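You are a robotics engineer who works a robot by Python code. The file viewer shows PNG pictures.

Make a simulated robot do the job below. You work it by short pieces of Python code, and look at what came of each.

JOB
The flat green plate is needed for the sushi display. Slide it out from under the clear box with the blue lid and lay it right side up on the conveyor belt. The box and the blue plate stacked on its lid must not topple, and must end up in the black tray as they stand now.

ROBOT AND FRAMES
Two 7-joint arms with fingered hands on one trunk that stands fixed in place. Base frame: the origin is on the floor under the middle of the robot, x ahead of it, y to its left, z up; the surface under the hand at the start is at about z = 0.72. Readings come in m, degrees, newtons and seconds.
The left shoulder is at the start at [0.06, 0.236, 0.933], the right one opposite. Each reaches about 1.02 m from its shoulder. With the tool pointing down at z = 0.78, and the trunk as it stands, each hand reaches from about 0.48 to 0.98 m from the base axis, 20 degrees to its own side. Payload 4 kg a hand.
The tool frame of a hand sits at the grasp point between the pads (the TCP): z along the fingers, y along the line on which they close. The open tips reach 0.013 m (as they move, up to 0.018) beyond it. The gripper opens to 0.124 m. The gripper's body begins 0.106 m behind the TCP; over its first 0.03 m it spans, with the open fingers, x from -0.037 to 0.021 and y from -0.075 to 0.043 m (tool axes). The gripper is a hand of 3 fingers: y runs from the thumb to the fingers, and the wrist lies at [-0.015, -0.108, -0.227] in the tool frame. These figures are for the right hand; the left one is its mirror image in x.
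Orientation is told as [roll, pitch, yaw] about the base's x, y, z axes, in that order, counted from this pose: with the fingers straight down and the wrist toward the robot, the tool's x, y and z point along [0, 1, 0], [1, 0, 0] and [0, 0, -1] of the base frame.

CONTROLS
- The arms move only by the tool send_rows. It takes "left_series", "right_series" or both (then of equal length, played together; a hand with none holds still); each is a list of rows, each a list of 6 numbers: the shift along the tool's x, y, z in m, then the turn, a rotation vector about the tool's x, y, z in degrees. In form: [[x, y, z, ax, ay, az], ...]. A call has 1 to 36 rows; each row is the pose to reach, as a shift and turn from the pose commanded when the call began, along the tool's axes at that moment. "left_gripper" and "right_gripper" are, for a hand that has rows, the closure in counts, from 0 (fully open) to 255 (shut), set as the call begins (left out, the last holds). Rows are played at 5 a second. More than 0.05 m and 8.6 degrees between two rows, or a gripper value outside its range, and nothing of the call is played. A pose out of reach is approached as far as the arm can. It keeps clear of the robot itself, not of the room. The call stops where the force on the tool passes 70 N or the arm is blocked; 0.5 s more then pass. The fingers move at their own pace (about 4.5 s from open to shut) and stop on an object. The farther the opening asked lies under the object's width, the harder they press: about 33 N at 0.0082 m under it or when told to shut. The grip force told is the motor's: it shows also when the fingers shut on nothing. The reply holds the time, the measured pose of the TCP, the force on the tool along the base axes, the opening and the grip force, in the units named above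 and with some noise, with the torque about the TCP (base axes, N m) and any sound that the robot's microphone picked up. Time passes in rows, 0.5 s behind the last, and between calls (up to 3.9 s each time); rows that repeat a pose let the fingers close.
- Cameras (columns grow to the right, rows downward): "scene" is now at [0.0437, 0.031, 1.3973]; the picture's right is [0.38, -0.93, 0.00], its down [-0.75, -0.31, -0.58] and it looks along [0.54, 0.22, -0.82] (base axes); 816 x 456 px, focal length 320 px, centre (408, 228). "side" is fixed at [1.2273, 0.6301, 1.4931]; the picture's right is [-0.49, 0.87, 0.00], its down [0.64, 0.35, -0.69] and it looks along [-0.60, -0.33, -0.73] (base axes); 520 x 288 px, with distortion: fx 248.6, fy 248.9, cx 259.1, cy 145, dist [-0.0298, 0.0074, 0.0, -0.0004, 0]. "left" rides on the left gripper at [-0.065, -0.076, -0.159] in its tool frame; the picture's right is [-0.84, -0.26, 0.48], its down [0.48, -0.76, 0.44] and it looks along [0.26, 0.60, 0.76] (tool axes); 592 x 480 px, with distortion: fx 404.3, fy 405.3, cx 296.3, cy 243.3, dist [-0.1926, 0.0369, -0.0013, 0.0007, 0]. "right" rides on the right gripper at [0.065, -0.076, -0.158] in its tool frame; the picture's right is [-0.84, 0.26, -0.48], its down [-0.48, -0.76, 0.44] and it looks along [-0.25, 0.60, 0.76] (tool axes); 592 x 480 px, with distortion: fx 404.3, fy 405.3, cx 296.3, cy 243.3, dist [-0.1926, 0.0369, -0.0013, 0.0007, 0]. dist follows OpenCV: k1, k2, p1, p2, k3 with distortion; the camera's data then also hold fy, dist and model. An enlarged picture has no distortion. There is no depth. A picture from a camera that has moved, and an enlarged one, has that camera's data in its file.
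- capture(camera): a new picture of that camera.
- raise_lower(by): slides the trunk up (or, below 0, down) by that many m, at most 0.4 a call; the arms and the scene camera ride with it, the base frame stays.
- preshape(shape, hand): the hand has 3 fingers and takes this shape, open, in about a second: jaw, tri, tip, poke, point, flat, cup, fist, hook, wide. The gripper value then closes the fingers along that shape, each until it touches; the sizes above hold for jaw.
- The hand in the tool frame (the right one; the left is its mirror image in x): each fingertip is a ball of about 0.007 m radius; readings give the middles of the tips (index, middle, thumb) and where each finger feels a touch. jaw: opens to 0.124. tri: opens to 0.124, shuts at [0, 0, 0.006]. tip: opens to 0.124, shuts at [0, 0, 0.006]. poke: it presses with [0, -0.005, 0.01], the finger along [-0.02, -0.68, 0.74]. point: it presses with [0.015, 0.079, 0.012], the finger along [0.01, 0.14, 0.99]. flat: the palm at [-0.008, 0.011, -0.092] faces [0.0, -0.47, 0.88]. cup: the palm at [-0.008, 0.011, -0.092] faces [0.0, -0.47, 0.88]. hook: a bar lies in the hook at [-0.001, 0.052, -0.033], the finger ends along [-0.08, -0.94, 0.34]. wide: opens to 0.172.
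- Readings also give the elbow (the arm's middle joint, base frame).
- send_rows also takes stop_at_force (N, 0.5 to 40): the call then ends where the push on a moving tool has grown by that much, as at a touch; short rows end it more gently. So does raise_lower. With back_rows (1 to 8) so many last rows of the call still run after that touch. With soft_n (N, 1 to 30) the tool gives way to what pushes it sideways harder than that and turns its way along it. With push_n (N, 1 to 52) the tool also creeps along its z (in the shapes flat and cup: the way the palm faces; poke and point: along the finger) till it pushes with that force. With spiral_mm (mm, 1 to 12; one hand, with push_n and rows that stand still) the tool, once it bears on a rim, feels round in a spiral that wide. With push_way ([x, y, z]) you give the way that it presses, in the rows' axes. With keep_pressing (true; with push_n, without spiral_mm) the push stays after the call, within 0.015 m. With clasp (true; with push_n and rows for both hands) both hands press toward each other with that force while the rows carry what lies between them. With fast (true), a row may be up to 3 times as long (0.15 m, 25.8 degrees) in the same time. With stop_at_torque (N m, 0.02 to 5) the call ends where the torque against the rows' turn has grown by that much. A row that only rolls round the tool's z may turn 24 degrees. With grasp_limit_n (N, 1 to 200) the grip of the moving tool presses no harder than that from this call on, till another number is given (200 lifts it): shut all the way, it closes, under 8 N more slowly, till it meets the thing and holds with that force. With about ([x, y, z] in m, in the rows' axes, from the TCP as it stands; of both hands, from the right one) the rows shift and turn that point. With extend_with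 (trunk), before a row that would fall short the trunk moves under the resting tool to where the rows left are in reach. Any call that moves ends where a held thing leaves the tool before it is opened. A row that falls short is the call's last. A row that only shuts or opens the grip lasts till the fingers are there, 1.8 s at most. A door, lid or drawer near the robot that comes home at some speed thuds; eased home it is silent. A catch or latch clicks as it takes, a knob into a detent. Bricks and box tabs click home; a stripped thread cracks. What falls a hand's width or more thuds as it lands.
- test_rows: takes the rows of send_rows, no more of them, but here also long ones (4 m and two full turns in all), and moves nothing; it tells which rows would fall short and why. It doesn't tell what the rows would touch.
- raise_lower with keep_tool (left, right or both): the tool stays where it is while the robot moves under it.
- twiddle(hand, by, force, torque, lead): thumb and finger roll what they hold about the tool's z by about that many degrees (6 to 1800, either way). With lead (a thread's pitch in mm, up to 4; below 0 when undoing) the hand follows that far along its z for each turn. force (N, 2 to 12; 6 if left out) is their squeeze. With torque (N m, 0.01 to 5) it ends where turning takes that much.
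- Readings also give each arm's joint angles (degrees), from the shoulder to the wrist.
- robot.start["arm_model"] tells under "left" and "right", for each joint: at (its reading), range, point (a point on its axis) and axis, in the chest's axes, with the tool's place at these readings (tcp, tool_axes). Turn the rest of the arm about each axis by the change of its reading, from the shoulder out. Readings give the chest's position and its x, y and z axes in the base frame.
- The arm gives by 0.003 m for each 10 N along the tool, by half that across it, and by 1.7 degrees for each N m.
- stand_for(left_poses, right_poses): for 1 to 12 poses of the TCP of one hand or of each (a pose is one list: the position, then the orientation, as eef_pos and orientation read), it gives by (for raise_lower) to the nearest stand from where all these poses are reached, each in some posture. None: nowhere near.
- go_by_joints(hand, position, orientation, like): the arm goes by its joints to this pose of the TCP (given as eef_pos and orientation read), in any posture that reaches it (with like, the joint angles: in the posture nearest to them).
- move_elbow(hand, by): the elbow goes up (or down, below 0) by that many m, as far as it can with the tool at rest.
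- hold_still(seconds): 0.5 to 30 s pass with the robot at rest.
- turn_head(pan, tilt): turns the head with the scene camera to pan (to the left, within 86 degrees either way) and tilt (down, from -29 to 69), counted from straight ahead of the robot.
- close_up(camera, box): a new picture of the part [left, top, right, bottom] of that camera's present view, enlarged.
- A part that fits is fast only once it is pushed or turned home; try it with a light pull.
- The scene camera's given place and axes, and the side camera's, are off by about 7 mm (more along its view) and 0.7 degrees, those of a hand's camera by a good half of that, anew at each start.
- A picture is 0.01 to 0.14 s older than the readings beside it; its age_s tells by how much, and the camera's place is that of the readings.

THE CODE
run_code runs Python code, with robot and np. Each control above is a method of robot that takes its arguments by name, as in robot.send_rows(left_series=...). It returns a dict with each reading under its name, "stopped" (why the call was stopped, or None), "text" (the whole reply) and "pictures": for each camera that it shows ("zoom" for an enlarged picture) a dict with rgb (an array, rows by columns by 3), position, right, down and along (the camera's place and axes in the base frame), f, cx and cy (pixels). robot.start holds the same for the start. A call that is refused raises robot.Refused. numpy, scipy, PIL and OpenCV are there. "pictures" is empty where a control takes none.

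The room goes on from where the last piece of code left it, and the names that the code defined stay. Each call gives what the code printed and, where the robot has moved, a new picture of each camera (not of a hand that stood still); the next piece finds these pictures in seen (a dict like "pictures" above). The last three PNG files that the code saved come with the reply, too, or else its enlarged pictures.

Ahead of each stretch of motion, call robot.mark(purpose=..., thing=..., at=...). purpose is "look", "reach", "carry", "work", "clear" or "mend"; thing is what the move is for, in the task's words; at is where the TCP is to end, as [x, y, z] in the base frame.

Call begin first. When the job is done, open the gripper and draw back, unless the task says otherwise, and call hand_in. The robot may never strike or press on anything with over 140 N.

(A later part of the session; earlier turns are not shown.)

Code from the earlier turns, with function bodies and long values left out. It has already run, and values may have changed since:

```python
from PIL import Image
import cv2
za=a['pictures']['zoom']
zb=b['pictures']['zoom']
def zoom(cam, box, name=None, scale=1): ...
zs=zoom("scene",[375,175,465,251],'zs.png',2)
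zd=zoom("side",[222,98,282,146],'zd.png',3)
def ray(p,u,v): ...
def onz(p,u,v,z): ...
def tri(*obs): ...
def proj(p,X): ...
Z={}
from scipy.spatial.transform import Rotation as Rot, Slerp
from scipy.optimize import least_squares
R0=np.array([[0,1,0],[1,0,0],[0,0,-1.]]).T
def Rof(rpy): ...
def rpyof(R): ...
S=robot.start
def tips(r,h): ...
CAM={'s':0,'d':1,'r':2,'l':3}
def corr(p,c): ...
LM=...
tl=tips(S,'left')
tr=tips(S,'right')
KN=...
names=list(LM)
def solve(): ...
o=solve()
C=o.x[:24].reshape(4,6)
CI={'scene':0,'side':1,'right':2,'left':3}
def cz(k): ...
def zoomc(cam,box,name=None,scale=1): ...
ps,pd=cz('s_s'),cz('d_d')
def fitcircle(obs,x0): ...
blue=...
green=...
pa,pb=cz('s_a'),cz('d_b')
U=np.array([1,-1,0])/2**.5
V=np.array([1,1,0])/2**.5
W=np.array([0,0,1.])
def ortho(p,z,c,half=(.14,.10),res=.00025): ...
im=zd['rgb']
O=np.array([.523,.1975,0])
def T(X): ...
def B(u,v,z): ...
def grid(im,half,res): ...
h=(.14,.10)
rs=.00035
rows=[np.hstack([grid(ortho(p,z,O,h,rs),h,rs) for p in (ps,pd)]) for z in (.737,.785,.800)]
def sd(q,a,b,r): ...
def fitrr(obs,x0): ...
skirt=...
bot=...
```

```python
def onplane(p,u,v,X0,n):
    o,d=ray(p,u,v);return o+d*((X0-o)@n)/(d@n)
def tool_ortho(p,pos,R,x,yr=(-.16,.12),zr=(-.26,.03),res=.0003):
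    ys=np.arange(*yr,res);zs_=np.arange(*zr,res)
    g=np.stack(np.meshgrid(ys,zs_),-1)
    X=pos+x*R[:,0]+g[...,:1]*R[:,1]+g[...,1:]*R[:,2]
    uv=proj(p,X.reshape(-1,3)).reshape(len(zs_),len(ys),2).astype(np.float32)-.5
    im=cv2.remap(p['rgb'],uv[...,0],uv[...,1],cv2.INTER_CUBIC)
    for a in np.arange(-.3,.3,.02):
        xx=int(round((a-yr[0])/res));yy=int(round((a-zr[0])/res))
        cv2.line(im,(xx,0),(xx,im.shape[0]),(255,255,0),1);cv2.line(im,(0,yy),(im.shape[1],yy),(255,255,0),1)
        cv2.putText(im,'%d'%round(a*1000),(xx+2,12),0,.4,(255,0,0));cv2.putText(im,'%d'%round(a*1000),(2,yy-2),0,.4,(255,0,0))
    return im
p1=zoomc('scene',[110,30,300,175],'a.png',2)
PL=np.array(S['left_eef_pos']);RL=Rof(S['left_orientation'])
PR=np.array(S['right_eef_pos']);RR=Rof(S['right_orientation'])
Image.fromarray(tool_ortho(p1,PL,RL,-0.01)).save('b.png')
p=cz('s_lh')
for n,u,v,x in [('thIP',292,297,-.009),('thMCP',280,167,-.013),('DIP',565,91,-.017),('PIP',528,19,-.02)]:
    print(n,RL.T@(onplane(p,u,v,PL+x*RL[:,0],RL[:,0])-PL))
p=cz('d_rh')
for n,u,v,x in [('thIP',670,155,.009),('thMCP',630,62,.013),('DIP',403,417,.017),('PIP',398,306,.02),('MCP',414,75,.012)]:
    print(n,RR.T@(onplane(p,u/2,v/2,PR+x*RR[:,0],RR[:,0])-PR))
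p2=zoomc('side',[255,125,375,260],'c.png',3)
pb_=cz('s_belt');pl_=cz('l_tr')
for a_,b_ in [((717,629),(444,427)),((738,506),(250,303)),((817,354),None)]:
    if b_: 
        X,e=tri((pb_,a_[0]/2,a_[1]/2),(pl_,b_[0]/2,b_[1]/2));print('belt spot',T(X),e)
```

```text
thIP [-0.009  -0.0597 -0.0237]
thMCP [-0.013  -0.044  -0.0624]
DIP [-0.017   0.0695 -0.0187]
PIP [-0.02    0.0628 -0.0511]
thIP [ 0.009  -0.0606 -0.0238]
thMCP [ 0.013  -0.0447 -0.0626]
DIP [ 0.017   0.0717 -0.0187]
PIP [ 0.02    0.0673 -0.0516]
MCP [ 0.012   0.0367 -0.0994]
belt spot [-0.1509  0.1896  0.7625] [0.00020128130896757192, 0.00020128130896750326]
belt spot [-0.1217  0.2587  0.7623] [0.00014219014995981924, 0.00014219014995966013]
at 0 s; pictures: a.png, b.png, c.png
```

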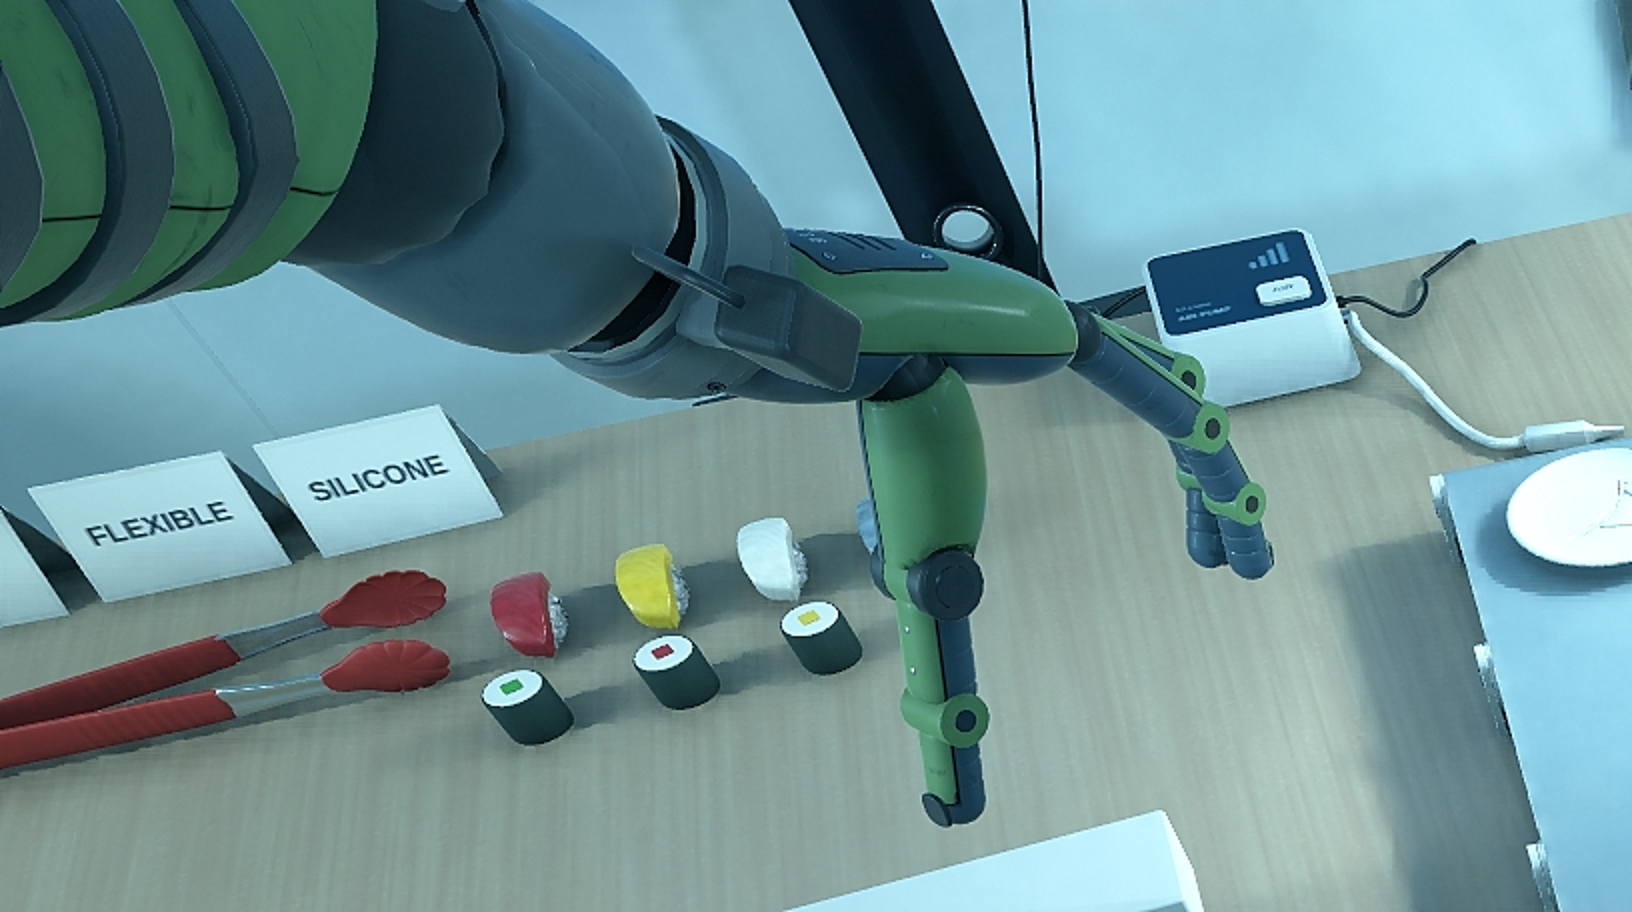

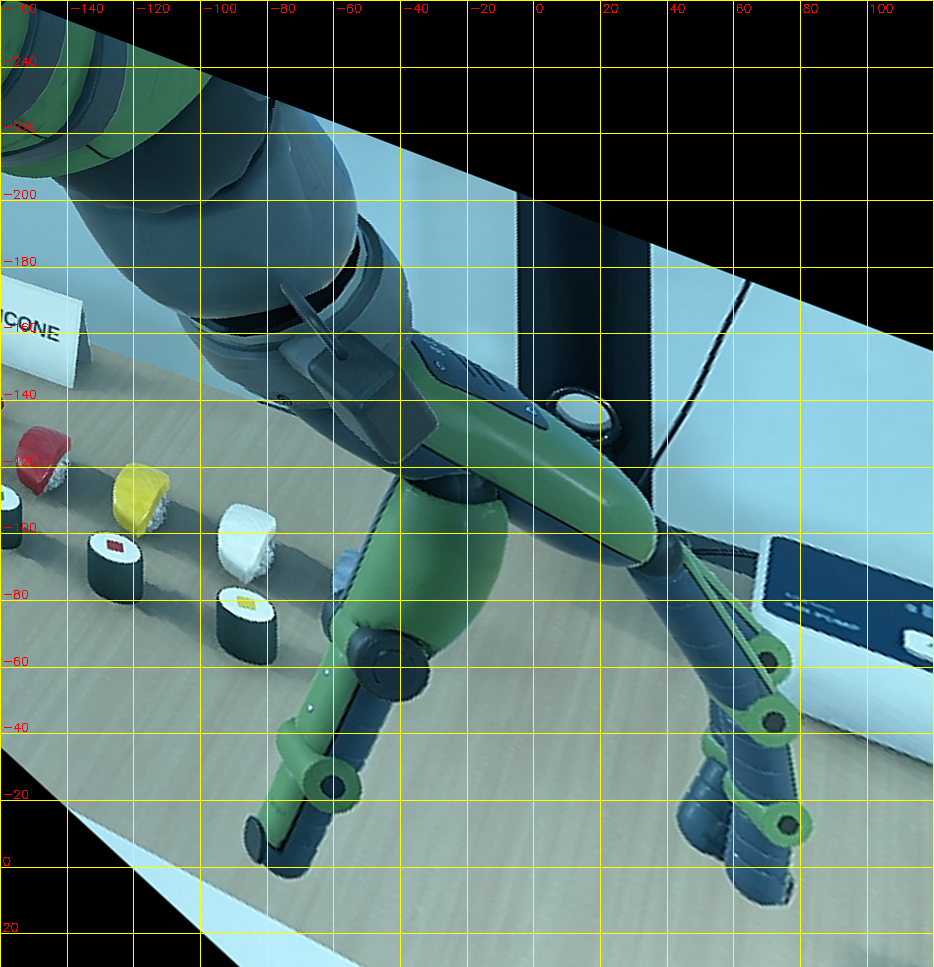

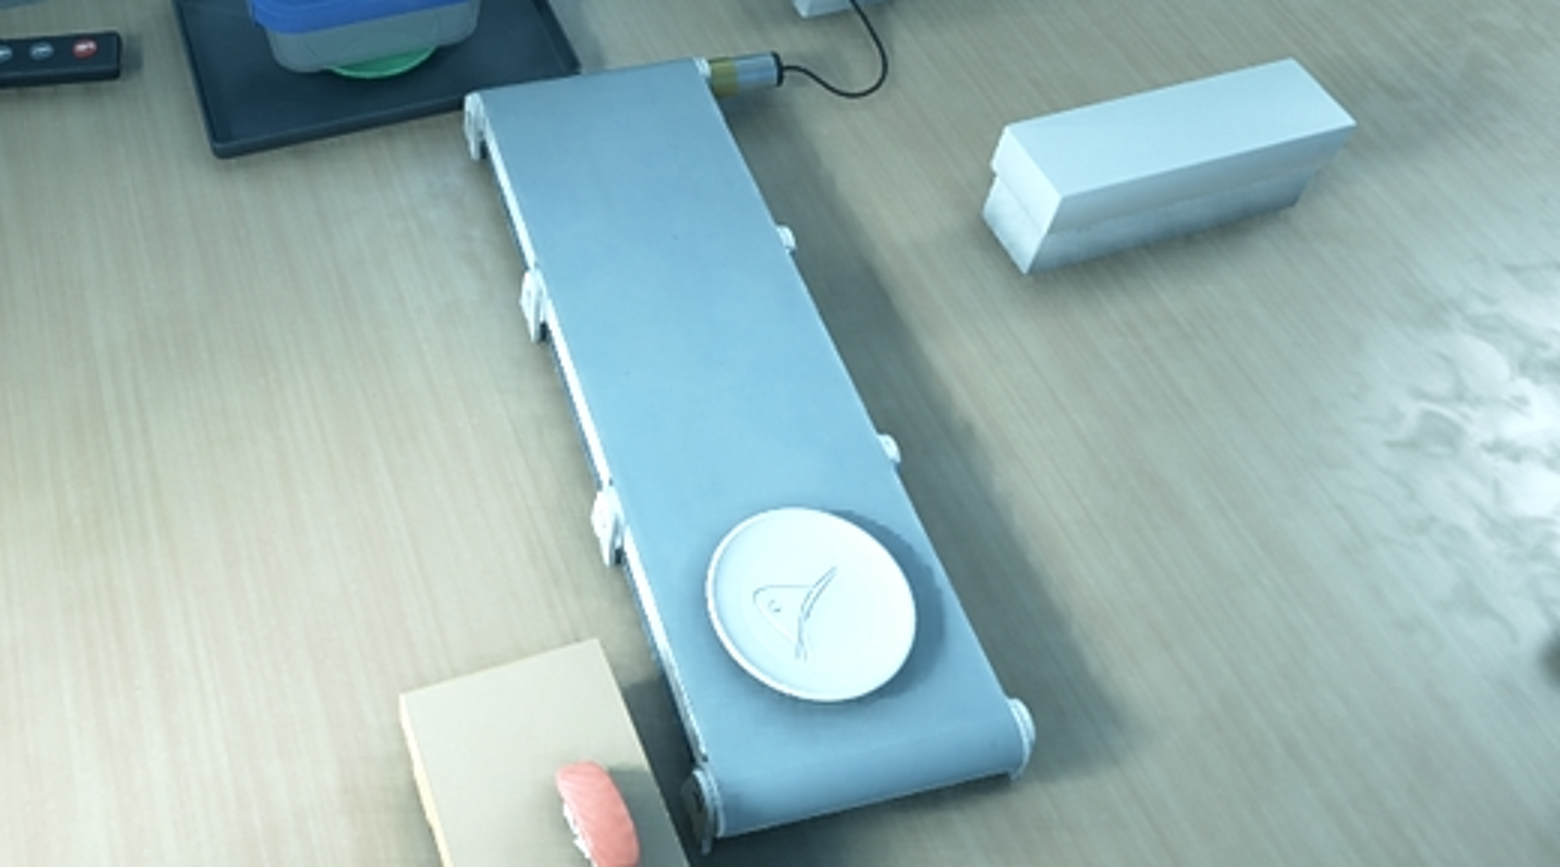

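```python
for u,v in [(490,133),(765,80),(655,760),(1012,672),(595,515),(918,440)]: print('belt edge',T(onz(pb_,u/2,v/2,.7624)))
print('white plate',T(onz(pb_,655/2,228/2,.773)))
print('table edge',T(onz(pa,600,337,.72)),'ctrl',T(o.x[24:].reshape(-1,3)[names.index('screw')]),T(o.x[24:].reshape(-1,3)[names.index('cbON')]))
def rot(ax,deg): return Rot.from_rotvec(np.array(ax)*np.radians(deg)).as_matrix()
RV=Rof([0,0,45])
def handpts(side,w):
    # spheres (x,y,z,r) in tool frame
    d=(0.124-w)/2
    def seg(a,b,ra,rb,n=7): return [np.r_[np.array(a)+(np.array(b)-a)*t,ra+(rb-ra)*t] for t in np.linspace(0,1,n)]
    th=[[0,-.022,-.112],[0,-.044+.45*d,-.062+.1*d],[0,-.060+.78*d,-.024+.2*d],[0,-.069+d,.002+.2*d]]
    ix=[[.012,.036,-.098],[.011,.065-.45*d,-.051],[.009,.071-.77*d,-.019],[.008,.069-d,.005]]
    md=[[-.013,.040,-.098],[-.012,.078-.45*d,-.055],[-.010,.081-.77*d,-.019],[-.009,.069-d,.005]]
    P=seg(th[0],[0,-.036+.3*d,-.08],.017,.020,4)+[np.r_[th[1],.015]]+seg(th[1],th[2],.010,.0095)+seg(th[2],th[3],.009,.008)
    for f in (ix,md): P+=seg(f[0],f[1],.010,.0095)+seg(f[1],f[2],.0095,.0085)+seg(f[2],f[3],.008,.007)
    for x in (-.014,.010): P+=seg([x,.028,-.104],[x,-.05,-.146],.014,.018)
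    P+=seg([-.015,-.068,-.172],[-.015,-.108,-.227],.040,.05,4)
    P+=[np.r_[.066,-.08,-.165,.022]]
    P=np.array(P)
    if side=='left': P[:,0]*=-1
    return P
def sdrr(q,a,b,r):
    d=np.abs(q)-np.stack([a-r,b-r],-1);return np.linalg.norm(np.maximum(d,0),axis=-1)+np.minimum(d.max(-1),0)-r
def ext(d2,z,z0,z1):
    dz=np.maximum(z0-z,z-z1);return np.hypot(np.maximum(d2,0),np.maximum(dz,0))+np.minimum(np.maximum(d2,dz),0)
def sdstack(X,off):
    q=(X-O)@np.stack([U,V,W],1)-off;z=q[:,2];t=np.clip((z-.74)/.05,0,1);one=np.ones(len(z))
    body=ext(sdrr(q[:,:2],.0725+.007*t,.037+.007*t,.024),z,.735,.79)
    lid=ext(sdrr(q[:,:2],.085*one,.049*one,.026),z,.788,.806)
    clip=ext(sdrr(q[:,:2],.088*one,.028*one,.002),z,.782,.803)
    pl=ext(np.linalg.norm(q[:,:2],axis=1)-.0505,z,.810,.8135)
    return np.minimum(np.minimum(body,lid),clip),pl
def plate_pose(side,tilt,yaw,c=(0,0),zc=.7325,w=.1):
    s=1 if side=='left' else -1
    R=rot(V,-s*tilt)@RV
    d=(0.124-w)/2
    th=np.array([0,-.069+d,.002+.2*d]);md=np.array([s*.009,.069-d,.005])
    a=R@(md-th);a/=np.linalg.norm(a)
    ax=np.cross(a,V);R=Rot.from_rotvec(ax/np.linalg.norm(ax)*np.arcsin(np.linalg.norm(ax))).as_matrix()@R
    R=rot(W,yaw)@R
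    return B(c[0],c[1],zc)-R@(th+md)/2,R
def world(side,p,R,w):
    H=handpts(side,w);return p+H[:,:3]@R.T,H[:,3]
for off in [(0.03,0,.01),(.045,0,.005),(.045,0,.02),(.045,0,.035),(.06,0,.01),(.06,0,.025),(.035,-.03,.01),(.035,-.03,.025),(.02,-.04,.015)]:
  for yaw in (10,0,-20,-40,-60):
    row=[]
    for tilt in (25,35,45,50,55,60,65,70):
        p,R=plate_pose('left',tilt,yaw);X,r=world('left',p,R,.1)
        a_,b_=sdstack(X,np.array(off));row.append(round(1000*(np.minimum(a_,b_)-r).min()))
    print(off,yaw,row)
for ub in (.02,.03,.035,.04):
    X,r=world('right',B(ub,0,.800),RV,.097);a_,b_=sdstack(X,np.zeros(3));print(ub,(a_-r).min(),(b_-r).min())
```

```text
belt edge [-0.162   0.579   0.7624]
belt edge [-0.0163  0.5696  0.7624]
belt edge [-0.1939  0.1293  0.7624]
belt edge [-0.0451  0.1182  0.7624]
belt edge [-0.1815  0.2774  0.7624]
belt edge [-0.0343  0.2683  0.7624]
white plate [-0.1057  0.4522  0.773 ]
table edge [ 0.0853 -0.1095  0.72  ] ctrl [-0.313   0.0583  0.7597] [-0.328  -0.0286  0.7634]
(0.03, 0, 0.01) 10 [-26, -25, -14, -7, -1, 2, 7, 7]
(0.03, 0, 0.01) 0 [-26, -25, -15, -11, -5, 2, 4, 4]
(0.03, 0, 0.01) -20 [-26, -23, -12, -6, -1, 0, 1, 1]
(0.03, 0, 0.01) -40 [-26, -21, -12, -8, -7, -7, -6, -5]
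(0.03, 0, 0.01) -60 [-26, -24, -17, -16, -16, -15, -14, -14]
(0.045, 0, 0.005) 10 [-21, -14, -3, 2, 6, 9, 9, 10]
(0.045, 0, 0.005) 0 [-21, -13, -3, 2, 6, 9, 9, 9]
(0.045, 0, 0.005) -20 [-18, -11, 0, 4, 5, 5, 6, 6]
(0.045, 0, 0.005) -40 [-15, -9, -9, -8, -8, -7, -6, -5]
(0.045, 0, 0.005) -60 [-24, -21, -20, -19, -19, -18, -17, -17]
(0.045, 0, 0.02) 10 [-22, -12, 0, 6, 9, 10, 12, 13]
(0.045, 0, 0.02) 0 [-22, -13, -1, 6, 9, 11, 12, 13]
(0.045, 0, 0.02) -20 [-20, -8, 1, 6, 8, 8, 8, 8]
(0.045, 0, 0.02) -40 [-16, -8, -2, -2, -1, -1, -1, 0]
(0.045, 0, 0.02) -60 [-21, -16, -12, -12, -10, -9, -8, -7]
(0.045, 0, 0.035) 10 [-19, -6, 6, 11, 14, 17, 18, 19]
(0.045, 0, 0.035) 0 [-18, -8, 6, 12, 15, 17, 18, 19]
(0.045, 0, 0.035) -20 [-17, -11, 5, 14, 16, 17, 17, 18]
(0.045, 0, 0.035) -40 [-17, -12, 4, 7, 9, 10, 12, 13]
(0.045, 0, 0.035) -60 [-17, -11, -6, -4, -2, 1, 4, 6]
(0.06, 0, 0.01) 10 [-13, -1, 9, 11, 12, 12, 13, 14]
(0.06, 0, 0.01) 0 [-11, 0, 10, 12, 12, 12, 12, 12]
(0.06, 0, 0.01) -20 [-10, -3, 4, 5, 5, 6, 6, 6]
(0.06, 0, 0.01) -40 [-13, -8, -7, -7, -7, -7, -6, -5]
(0.06, 0, 0.01) -60 [-23, -19, -17, -16, -16, -15, -14, -14]
(0.06, 0, 0.025) 10 [-13, -1, 12, 15, 17, 18, 18, 18]
(0.06, 0, 0.025) 0 [-11, 1, 14, 15, 15, 16, 16, 15]
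(0.06, 0, 0.025) -20 [-13, -2, 10, 10, 11, 11, 11, 11]
(0.06, 0, 0.025) -40 [-14, -5, 0, 1, 2, 3, 3, 4]
(0.06, 0, 0.025) -60 [-19, -15, -11, -10, -7, -6, -5, -3]
(0.035, -0.03, 0.01) 10 [-33, -31, -25, -23, -20, -17, -14, -11]
(0.035, -0.03, 0.01) 0 [-32, -27, -21, -19, -16, -14, -12, -10]
(0.035, -0.03, 0.01) -20 [-26, -18, -13, -11, -10, -9, -7, -5]
(0.035, -0.03, 0.01) -40 [-22, -11, -3, -2, -1, 0, 1, 2]
(0.035, -0.03, 0.01) -60 [-17, -4, 4, 4, 5, 7, 8, 9]
(0.035, -0.03, 0.025) 10 [-37, -27, -19, -15, -12, -9, -5, 0]
(0.035, -0.03, 0.025) 0 [-30, -20, -15, -12, -9, -6, -2, 2]
(0.035, -0.03, 0.025) -20 [-26, -15, -6, -3, 0, 2, 5, 8]
(0.035, -0.03, 0.025) -40 [-22, -10, 2, 5, 7, 9, 11, 13]
(0.035, -0.03, 0.025) -60 [-15, -1, 9, 11, 11, 12, 12, 13]
(0.02, -0.04, 0.015) 10 [-35, -36, -33, -29, -25, -21, -18, -15]
(0.02, -0.04, 0.015) 0 [-35, -36, -28, -25, -21, -18, -15, -11]
(0.02, -0.04, 0.015) -20 [-32, -25, -20, -18, -15, -12, -9, -7]
(0.02, -0.04, 0.015) -40 [-27, -18, -13, -11, -10, -8, -5, -3]
(0.02, -0.04, 0.015) -60 [-15, -7, -5, -3, -1, 1, 2, 4]
0.02 -0.004324449138137579 -0.003938137807027443
0.03 -0.004324449138137596 8.532125350875497e-05
0.035 -0.004324449138137607 0.002626123931138532
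0.04 -0.004324449138137607 0.0054951941573555905
at 0 s; pictures: none, as the robot has not moved
```

```python
AM=S['arm_model']
def fk(side,q,chest=np.array(S['chest position'])):
    m=AM[side];R=np.eye(3);t=np.zeros(3);pts=[]
    for i in range(7):
        p=np.array(m['point'][i]);a=np.array(m['axis'][i]);a/=np.linalg.norm(a)
        pts.append(R@p+t)
        Ri=rot(a,q[i]-m['at'][i]);t=t+R@(p-Ri@p);R=R@Ri
    Cx=np.array(S['chest axes']).T
    return Cx@(R@np.array(m['tcp'])+t)+chest,Cx@R@np.array(m['tool_axes']).T,np.array(pts)@Cx.T+chest
def ik(side,p,R,q0,dz=0):
    rg=np.array(AM[side]['range']);ch=np.array(S['chest position'])+[0,0,dz]
    def res(q):
        a,b,_=fk(side,q,ch);return np.r_[(a-p)*1000,Rot.from_matrix(b@R.T).as_rotvec()*300,(q-q0)*.01]
    s=least_squares(res,np.clip(q0,rg[:,0]+.01,rg[:,1]-.01),bounds=(rg[:,0],rg[:,1]),max_nfev=60)
    return s.x,np.linalg.norm(s.fun[:6]),fk(side,s.x,ch)[2]
CMD={'left':(PL.copy(),Rof([0,0,0])),'right':(PR.copy(),Rof([0,0,0]))}
def torows(side,poses):
    p0,R0_=CMD[side]
    return [[float(x) for x in np.r_[R0_.T@(p-p0),np.degrees(Rot.from_matrix(R0_.T@R).as_rotvec())]] for p,R in poses]
def lin(a,b,n):
    sl=Slerp([0,1],Rot.from_matrix([a[1],b[1]]))
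    return [(a[0]+(b[0]-a[0])*t,sl(t).as_matrix()) for t in np.linspace(0,1,n+1)[1:]]
for yaw in (0,-15):
    pre=plate_pose('left',52,yaw,(-.10,0),.78);g=plate_pose('left',52,yaw);out=plate_pose('left',52,yaw,(-.072,0));up=plate_pose('left',52,yaw,(-.11,.03),.79);bl=plate_pose('left',52,yaw,(-.113,.22),.773)
    path=lin(CMD['left'],pre,12)+lin(pre,g,4)+lin(g,out,3)+lin(out,up,3)+lin(up,bl,5)
    print(yaw,rpyof(g[1]),g[0]);print(robot.test_rows(left_series=torows('left',path))['text'])
    rp=[(B(.037,0,.80),RV),(B(.082,0,.82),RV),(B(.037,0,.788),RV)]
    print(robot.stand_for(left_poses=[list(map(float,np.r_[p,rpyof(R)])) for p,R in (pre,g,out,up,bl)],right_poses=[list(map(float,np.r_[p,rpyof(R)])) for p,R in rp])['text'])
    for dz in (0,.12,.25):
        q=np.array(S['left_joint angles'],float)
        for i,(p,R) in enumerate(path):
            q,e,pts=ik('left',p,R,q,dz)
            if i in (11,15,18,21,26): print(dz,i,np.round(q),round(e,1),'elbow',pts[3],'wrist',pts[5])
path=lin(CMD['right'],(B(.037,0,.86),RV),8)+rp
print(robot.test_rows(right_series=torows('right',path))['text'])
for dz in (0,.12,.25):
    q=np.array(S['right_joint angles'],float)
    for i,(p,R) in enumerate(path):
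        q,e,pts=ik('right',p,R,q,dz)
        if i>=8: print(dz,i,np.round(q),round(e,1),'elbow',pts[3],'wrist',pts[5])
```

```text
0 [-51.9169  -3.7411  42.4545] [0.5221 0.1979 0.7389]
left hand would fall short: row 8, 9, 10, 11, 12, 13, 14, 15, 16, 17, 18, 19, 20, 21, 22, 23 (row 8: joint 4 at its end (1 is at the shoulder); short by 0.009 m and 2.0 degrees; another posture of the arm reaches the last pose; with extend_with the robot looks for a place from which the rows are in reach)
left fingertips at the last pose, as now bent (base frame): [[0.654, 0.471, 0.789], [0.647, 0.48, 0.775], [0.547, 0.384, 0.775]]
by: 0.2
0 11 [-38.  68. -89. 147. -46. -93. 108.] 75.4 elbow [0.3766 0.1029 1.1369] wrist [0.3082 0.3928 0.9117]
0 15 [-60. 106. -83. 147. -14. -87. 143.] 30.7 elbow [ 0.2855 -0.0932  0.9298] wrist [0.3418 0.2685 0.8556]
0 18 [ -40.   94.  -83.  147.  -22. -103.  124.] 61.5 elbow [0.388  0.0138 0.9805] wrist [0.3148 0.3546 0.8464]
0 21 [ -36.   77.  -95.  147.  -44. -101.  115.] 53.7 elbow [0.3949 0.0833 1.0878] wrist [0.301  0.4047 0.9224]
0 26 [-23.  76. -91. 126. -38. -91. 121.] 0.0 elbow [0.4298 0.1608 1.0635] wrist [0.3857 0.4937 0.9001]
0.12 11 [ -23.   85.  -62.  147.  -16. -108.   98.] 39.4 elbow [0.438  0.1238 1.1145] wrist [0.2647 0.3585 0.8813]
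0.12 15 [-42.  88. -52. 143.   3. -88. 105.] 0.0 elbow [0.3774 0.0054 1.126 ] wrist [0.31   0.2583 0.8596]
0.12 18 [ -32.   94.  -56.  147.   -0. -103.  106.] 6.2 elbow [0.411  0.0473 1.072 ] wrist [0.2629 0.3125 0.8547]
0.12 21 [ -26.   89.  -70.  147.  -17. -108.  107.] 24.5 elbow [0.433  0.1006 1.0943] wrist [0.2702 0.3775 0.9038]
0.12 26 [-15.  87. -80. 122. -24. -94. 116.] 0.0 elbow [0.4532 0.1779 1.0875] wrist [0.3857 0.4937 0.9001]
0.25 11 [ 49.  66.   3. 139. -34. -83.  21.] 0.0 elbow [0.308  0.5486 1.2013] wrist [0.2393 0.329  0.9071]
0.25 15 [ 42.  77.  11. 128. -23. -81.  18.] 0.0 elbow [0.3603 0.496  1.1432] wrist [0.31   0.2583 0.8596]
0.25 18 [ 48.  74.   4. 132. -32. -83.  20.] 0.0 elbow [0.3269 0.5313 1.152 ] wrist [0.2591 0.3092 0.8596]
0.25 21 [ 50.  62.   3. 138. -35. -78.  25.] 0.0 elbow [0.299  0.5523 1.2323] wrist [0.2534 0.3573 0.9171]
0.25 26 [ 50.  58.   4. 111. -43. -53.  45.] 0.0 elbow [0.2928 0.5522 1.2571] wrist [0.3857 0.4937 0.9001]
-15 [-51.9169  -3.7411  27.4545] [0.5222 0.1981 0.7389]
left hand would fall short: row 10, 11, 12, 13, 14, 15, 16, 17, 18, 19, 20, 21, 22 (row 10: joint 4 at its end (1 is at the shoulder); short by 0.019 m and 3.0 degrees; another posture of the arm reaches the last pose; with extend_with the robot looks for a place from which the rows are in reach)
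left fingertips at the last pose, as now bent (base frame): [[0.662, 0.456, 0.789], [0.658, 0.465, 0.775], [0.537, 0.399, 0.775]]
by: 0.2
0 11 [-30.  45. -78. 147. -61. -84.  84.] 34.2 elbow [0.3293 0.2275 1.2283] wrist [0.294  0.4126 0.9059]
0 15 [-46.  77. -75. 147. -29. -94. 105.] 1.3 elbow [0.3565 0.0233 1.0952] wrist [0.3343 0.3121 0.8594]
0 18 [ -34.   83.  -82.  147.  -37. -110.  104.] 23.1 elbow [0.4092 0.0744 1.0391] wrist [0.3034 0.3811 0.8542]
0 21 [ -32.   75.  -94.  147.  -52. -111.  103.] 12.6 elbow [0.4059 0.1123 1.0895] wrist [0.2878 0.4219 0.9172]
0 26 [ -16.   74.  -91.  117.  -48. -101.  115.] 0.0 elbow [0.4381 0.2099 1.0586] wrist [0.4086 0.5468 0.9001]
0.12 11 [ 27.  40. -16. 147. -48. -71.  42.] 4.1 elbow [0.3097 0.4629 1.2675] wrist [0.2653 0.3855 0.9048]
0.12 15 [ 18.  52.  -8. 139. -30. -71.  39.] 0.0 elbow [0.3782 0.4148 1.2156] wrist [0.333  0.3113 0.8596]
0.12 18 [ 25.  50. -14. 143. -42. -75.  39.] 0.0 elbow [0.3529 0.4547 1.2144] wrist [0.2821 0.3622 0.8596]
0.12 21 [ 27.  37. -18. 145. -52. -67.  47.] 0.0 elbow [0.2928 0.4621 1.2866] wrist [0.2764 0.4103 0.9171]
0.12 26 [ 30.  42. -18. 113. -66. -55.  74.] 0.0 elbow [0.3086 0.4769 1.253 ] wrist [0.4086 0.5468 0.9001]
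0.25 11 [ 54.  61.   5. 134. -50. -65.  23.] 0.0 elbow [0.279  0.5666 1.2313] wrist [0.2623 0.382  0.9071]
0.25 15 [ 45.  72.  10. 124. -37. -64.  19.] 0.0 elbow [0.3411 0.5193 1.1697] wrist [0.333  0.3113 0.8596]
0.25 18 [ 51.  69.   5. 127. -47. -65.  22.] 0.0 elbow [0.3022 0.5535 1.1797] wrist [0.2821 0.3622 0.8596]
0.25 21 [ 54.  57.   4. 132. -52. -61.  28.] 0.0 elbow [0.2712 0.5673 1.2559] wrist [0.2764 0.4103 0.9171]
0.25 26 [ 53.  59.   6. 102. -69. -45.  59.] 0.0 elbow [0.28   0.5626 1.2504] wrist [0.4086 0.5468 0.9001]
every row is in reach
right fingertips at the last pose, as now bent (base frame): [[0.591, 0.225, 0.783], [0.603, 0.213, 0.783], [0.5, 0.121, 0.786]]
0 8 [-36.  43.   3. 103. -51.  14.  36.] 0.0 elbow [ 0.3008 -0.1586  1.2431] wrist [0.4838 0.0846 1.0266]
0 9 [-27.  41.  10. 101. -48.  18.  27.] 0.0 elbow [ 0.3168 -0.1992  1.2376] wrist [0.5156 0.0528 1.0466]
0 10 [-38.  44.  -0. 104. -51.  12.  36.] 0.0 elbow [ 0.2998 -0.1484  1.2412] wrist [0.4838 0.0846 1.0146]
0.12 8 [ -24.   55.   13.  105. -110.   17.   87.] 0.0 elbow [ 0.3744 -0.1589  1.2879] wrist [0.4838 0.0846 1.0266]
0.12 9 [-22.  52.  11. 103. -97.  13.  72.] 0.0 elbow [ 0.3702 -0.1807  1.2994] wrist [0.5156 0.0528 1.0466]
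0.12 10 [ -20.   58.   18.  105. -113.   21.   86.] 0.0 elbow [ 0.3898 -0.1715  1.2698] wrist [0.4838 0.0846 1.0146]
0.25 8 [-61.  80. -38. 100. -46. -28.  58.] 0.0 elbow [0.2707 0.0697 1.3331] wrist [0.4838 0.0846 1.0266]
0.25 9 [-57.  77. -39. 100. -53. -28.  59.] 0.0 elbow [0.2961 0.0418 1.3486] wrist [0.5156 0.0528 1.0466]
0.25 10 [-62.  82. -39.  99. -45. -29.  57.] 0.0 elbow [0.2708 0.0751 1.3213] wrist [0.4838 0.0846 1.0146]
at 0 s; pictures: scene, side
```

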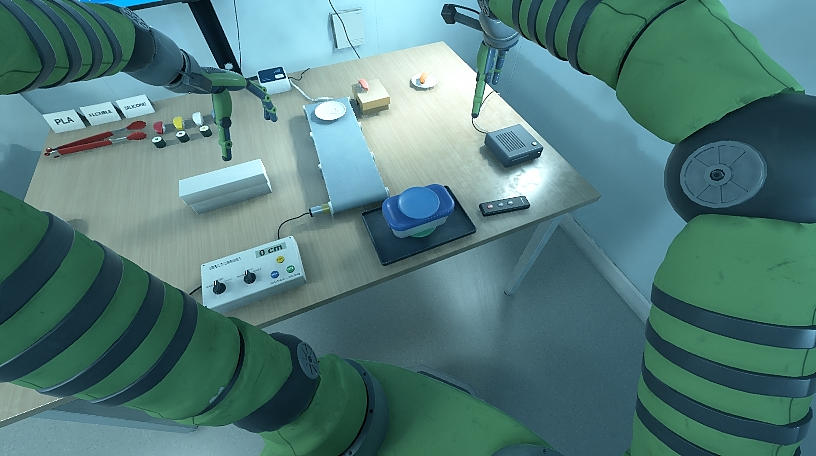

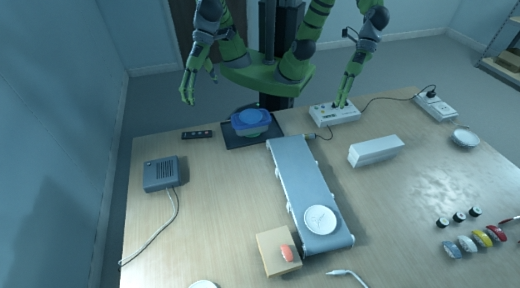

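```python
def show(r,sides=('left','right')):
    print('t',r['t'],'stopped',r['stopped'])
    for h in sides:
        print(h,'tcp(uvz)',T(r[h+'_eef_pos']),r[h+'_orientation'],'F',r[h+'_ft_force'],'M',r[h+'_ft_torque'],'w',r[h+'_grip_width'],'gf',r[h+'_grip_force'],'q',r[h+'_joint angles'])
        print('  tips',[T(x) for x in tips(r,h)])
    for k in r:
        if k not in S: print('  ',k,r[k])
BOXG=B(.036,0,.8005)
robot.mark(purpose='reach',thing='clear box with the blue lid',at=[float(x) for x in BOXG])
r=robot.raise_lower(by=0.2,keep_tool='both')
print(r['text'])
```

```text
t: 3.4
left_eef_pos: [0.4272, 0.539, 0.9774]
left_orientation: [-0.1, 0.3, 0.1]
left_ft_force: [0.1, 0.1, -0.2]
left_ft_torque: [-0.02, 0.01, 0.0]
left_grip_width: 0.1234
left_grip_force: 0.1
left_shape: jaw
left_fingertips: [[-0.0077, 0.0686, 0.0045], [0.009, 0.0689, 0.0044], [-0.0002, -0.0691, 0.0018]]
left_joint angles: [43.5, 4.4, -2.8, 126.9, -122.5, -17.1, 75.8]
left_elbow: [0.1088, 0.4168, 1.4824]
right_eef_pos: [0.692, 0.119, 1.012]
right_orientation: [-0.1, 0.0, 0.1]
right_ft_force: [0.5, 0.3, 0.4]
right_ft_torque: [0.0, 0.02, 0.02]
right_grip_width: 0.1238
right_grip_force: 0.1
right_shape: jaw
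right_fingertips: [[0.0081, 0.0686, 0.0044], [-0.0087, 0.0689, 0.0039], [0.0003, -0.0681, 0.0024]]
right_joint angles: [-40.8, 52.5, -10.6, 81.8, -51.5, 35.1, 69.5]
right_elbow: [0.3187, -0.1032, 1.4053]
trunk travel left (down, up): [-0.496, 0.094]
chest position: [0.0025, 0.0016, 1.1312]
chest axes: [[1.0, 0.0, -0.0017], [0.0, 1.0, -0.0015], [0.0017, 0.0015, 1.0]]
head pan, tilt: [22.2, 54.5]
at 3 s; pictures: scene, side
```

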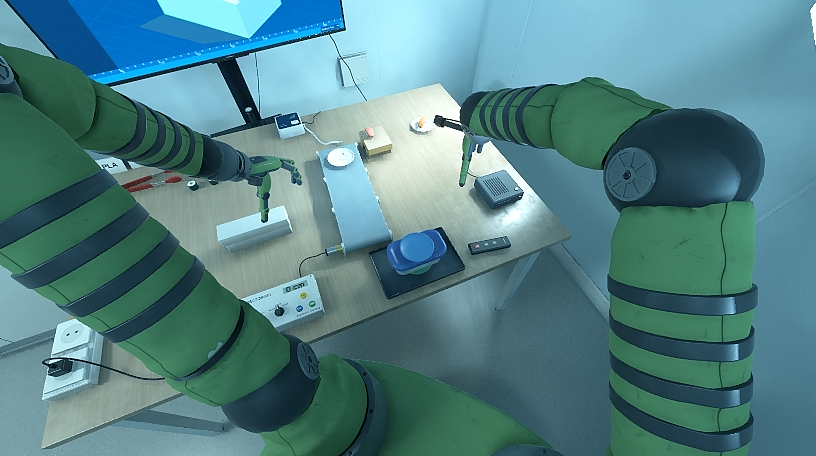

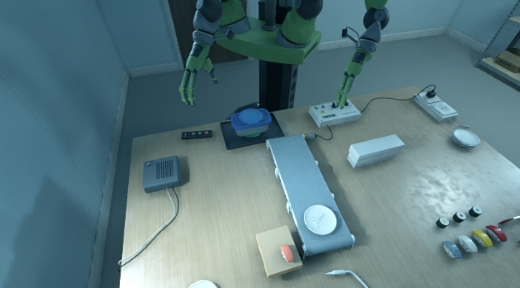

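```python
from scipy.interpolate import BPoly
LAST=r
def sync(r,sides=('left','right')):
    for h in sides: CMD[h]=(np.array(r[h+'_eef_pos']),Rof(r[h+'_orientation']))
sync(r)
def ease(n):
    t=np.linspace(0,1,n+1)[1:];return t*t*(3-2*t)
def curve(a,b,n,via=(),turn_by=1.0):
    P=np.array([a[0],*via,b[0]]);bp=BPoly(P[:,None,:],[0,1])
    tt=np.linspace(0,1,200);X=bp(tt);s=np.r_[0,np.cumsum(np.linalg.norm(np.diff(X,axis=0),axis=1))]+tt*1e-9;s/=s[-1]
    sl=Slerp([0,1],Rot.from_matrix([a[1],b[1]]))
    return [(bp(np.interp(e,s,tt)),sl(min(1,e/turn_by)).as_matrix()) for e in ease(n)]
def go(left=None,right=None,**kw):
    global LAST
    a={}
    if left: a['left_series']=torows('left',left)
    if right: a['right_series']=torows('right',right)
    r=robot.send_rows(**a,**kw);LAST=r
    sides=[h for h,x in (('left',left),('right',right)) if x]
    if r['stopped']: sync(r,sides)
    else:
        if left: CMD['left']=left[-1]
        if right: CMD['right']=right[-1]
    show(r,sides);return r
def hh(l,r_,wl=.11,wr=.1):
    X,a=world('left',*l,wl);Y,b=world('right',*r_,wr)
    return (np.linalg.norm(X[:,None]-Y[None],axis=2)-a[:,None]-b[None]).min()
def clr(side,pose,w,off):
    X,rr=world(side,*pose,w);a_,b_=sdstack(X,np.array(off));return (np.minimum(a_,b_)-rr).min()
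TILT,YAW=53,-10
OFF=np.array([.045,0,.02])
pre=plate_pose('left',TILT,YAW,(-.11,.005),.765);g=plate_pose('left',TILT,YAW);out=plate_pose('left',TILT,YAW,(-.072,0));up=plate_pose('left',TILT,YAW,(-.11,.03),.79);bl=plate_pose('left',TILT,YAW,(-.113,.22),.773)
Lp=curve(CMD['left'],pre,16,via=[B(-.19,.03,.86)],turn_by=.97)
Rp=curve(CMD['right'],(B(.036,0,.84),RV),16,via=[B(.036,0,.95)],turn_by=.85)
print(robot.test_rows(left_series=torows('left',Lp+lin(pre,g,4)+lin(g,out,3)+lin(out,up,3)+lin(up,bl,5)),right_series=torows('right',Rp+[(B(.081,0,.8205),RV)]*15))['text'])
print([round(clr('left',p,.12,(0,0,0)),3) for p in Lp[-5:]],[round(clr('left',p,.115,OFF),3) for p in lin(pre,g,8)])
print([round(clr('right',p,.12,(0,0,0)),3) for p in Rp[-5:]], hh(pre,(BOXG,RV)),hh(g,(B(.081,0,.8205),RV)))
for P in (Lp,Rp): print(max(np.linalg.norm(a[0]-b[0]) for a,b in zip(P,P[1:])),max(np.degrees(Rot.from_matrix(a[1].T@b[1]).magnitude()) for a,b in zip(P,P[1:])))
X,rr=world('left',*out,.1);print([ (T(x),a) for x,a in zip(X[-5:],rr[-5:])])
```

```text
every row is in reach
left fingertips at the last pose, as now bent (base frame): [[0.662, 0.461, 0.791], [0.657, 0.47, 0.777], [0.542, 0.393, 0.776]]
right fingertips at the last pose, as now bent (base frame): [[0.623, 0.195, 0.816], [0.635, 0.183, 0.816], [0.531, 0.092, 0.819]]
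[np.float64(0.05), np.float64(0.037), np.float64(0.028), np.float64(0.023), np.float64(0.022)] [np.float64(0.049), np.float64(0.044), np.float64(0.035), np.float64(0.027), np.float64(0.021), np.float64(0.018), np.float64(0.018), np.float64(0.011)]
[np.float64(0.058), np.float64(0.043), np.float64(0.032), np.float64(0.026), np.float64(0.024)] 0.10451026530418697 0.07210259255604323
0.03125756742314807 5.829322336041943
0.02287833196701332 4.926424729820083
[(array([-0.2319, -0.0407,  0.826 ]), np.float64(0.04)), (array([-0.2492, -0.0513,  0.8361]), np.float64(0.043333333333333335)), (array([-0.2665, -0.0618,  0.8463]), np.float64(0.04666666666666667)), (array([-0.2838, -0.0724,  0.8564]), np.float64(0.05)), (array([-0.1822, -0.0681,  0.8854]), np.float64(0.022))]
at 3 s; pictures: scene, side
```

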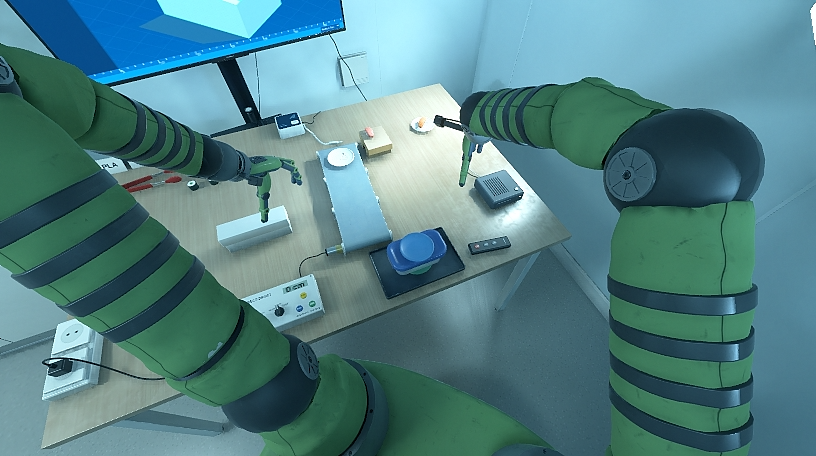

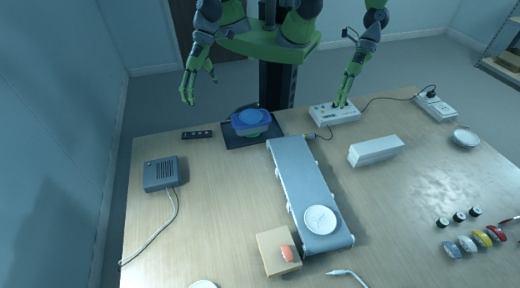

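```python
robot.mark(purpose='reach',thing='clear box with the blue lid',at=[float(x) for x in BOXG])
r=go(left=Lp,right=Rp,left_gripper=16,right_gripper=16)
print(T(CMD['left'][0]),rpyof(CMD['left'][1]),T(CMD['right'][0]))
```

```text
t 7.7 stopped None
left tcp(uvz) [-0.1091  0.0049  0.7738] [-52.9, -4.0, 32.2] F [-0.4, 0.1, -0.2] M [-0.01, 0.02, 0.02] w 0.1138 gf 0.0 q [52.7, 56.3, 3.8, 140.3, -45.8, -69.8, 23.6]
  tips [array([-0.0865,  0.0656,  0.7815]), array([-0.0956,  0.0696,  0.7687]), array([-0.121 , -0.0603,  0.7671])]
right tcp(uvz) [0.0368 0.0008 0.8407] [0.2, 0.2, 45.0] F [-0.2, -0.2, 0.3] M [0.05, 0.01, -0.01] w 0.1159 gf 0.0 q [-59.7, 65.6, -33.2, 104.5, -58.2, -18.3, 61.2]
  tips [array([0.0283, 0.0664, 0.8355]), array([0.0461, 0.0665, 0.8356]), array([ 0.0366, -0.0654,  0.8373])]
   left joints allow a turn about the tool's z of [300.0, -280.0]
   right joints allow a turn about the tool's z of [190.0, -330.0]
[-0.1111  0.0048  0.7714] [-52.918   -3.7849  32.5202] [0.036 0.    0.84 ]
at 8 s; pictures: scene, right, left, side
```

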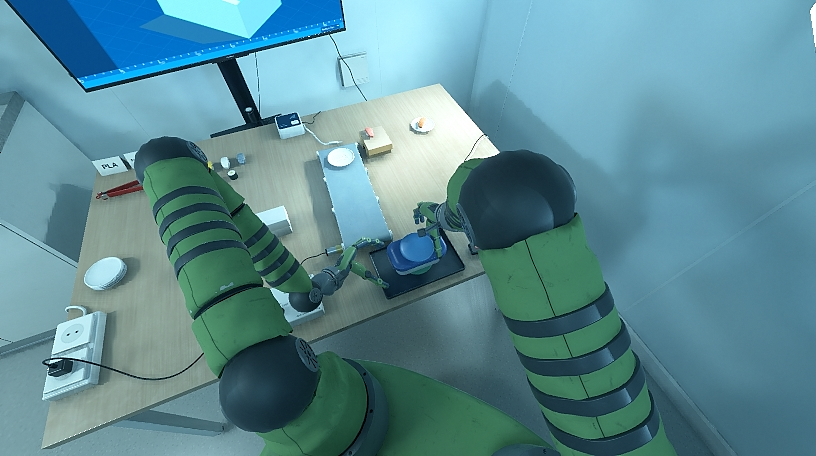

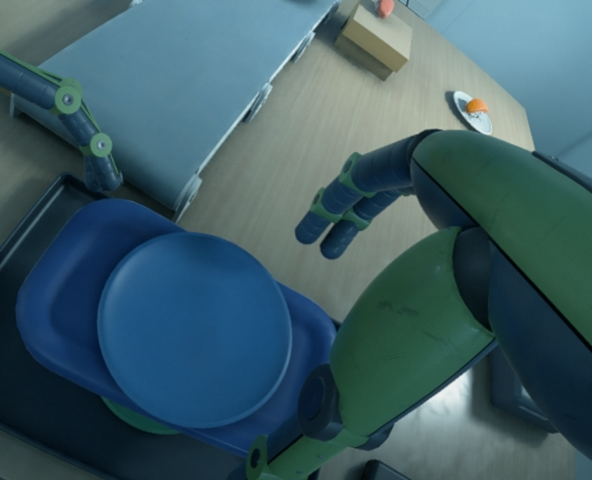

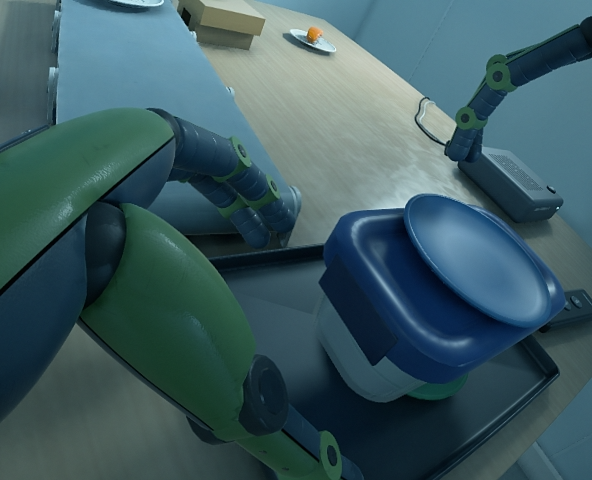

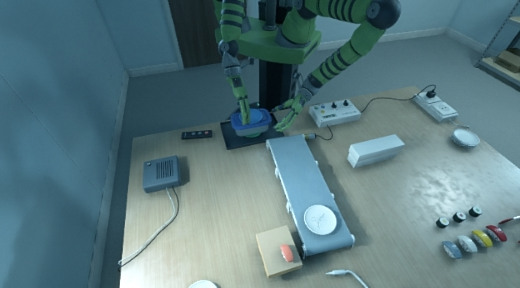

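```python
def circ(u,v,z,r,n=60): return np.array([B(u+r*np.cos(a),v+r*np.sin(a),z) for a in np.linspace(0,2*np.pi,n)])
def rr_(u,v,z,a,b,r):
    P=[]
    for k,(sx,sy) in enumerate([(1,1),(-1,1),(-1,-1),(1,-1)]):
        for t in np.linspace(0,np.pi/2,6)+k*np.pi/2: P.append(B(u+sx*(a-r)+r*np.cos(t),v+sy*(b-r)+r*np.sin(t),z))
    P=np.array(P+[P[0]]);Q=[]
    for x,y in zip(P,P[1:]): Q+=list(np.linspace(x,y,max(2,int(np.linalg.norm(x-y)/.005)),endpoint=False))
    return np.array(Q)
def overlay(p,sets,name,s=2,gamma=.7):
    im=cv2.resize((255*(p['rgb']/255.)**gamma).astype(np.uint8),None,fx=s,fy=s,interpolation=cv2.INTER_CUBIC)
    for X,c in sets:
        for u,v in proj(p,X)*s:
            if abs(u)<5000 and abs(v)<5000: cv2.circle(im,(int(u),int(v)),2,c,-1)
    Image.fromarray(im).save(name)
def model(off=(0,0,0),gp=(0,0,.7351)):
    return [(circ(off[0],off[1],.8128+off[2],.0505),(255,255,0)),(circ(*gp,.05),(255,0,0)),(rr_(off[0],off[1],.7888+off[2],.085,.049,.027),(255,0,255)),(rr_(off[0],off[1],.803+off[2],.085,.049,.027),(0,255,0)),(rr_(0,0,.7355,.13,.084,.008),(0,255,255)),(tips(LAST,'left'),(255,128,0)),(tips(LAST,'right'),(255,128,0))]
qL=zoomc('left',[300,170,592,430]);qR=zoomc('right',[0,170,380,480]);qS=zoomc('scene',[350,215,486,291])
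overlay(qL,model(),'a.png');overlay(qR,model(),'b.png');overlay(qS,model(),'c.png')
```

```text
at 8 s; pictures: a.png, b.png, c.png
```

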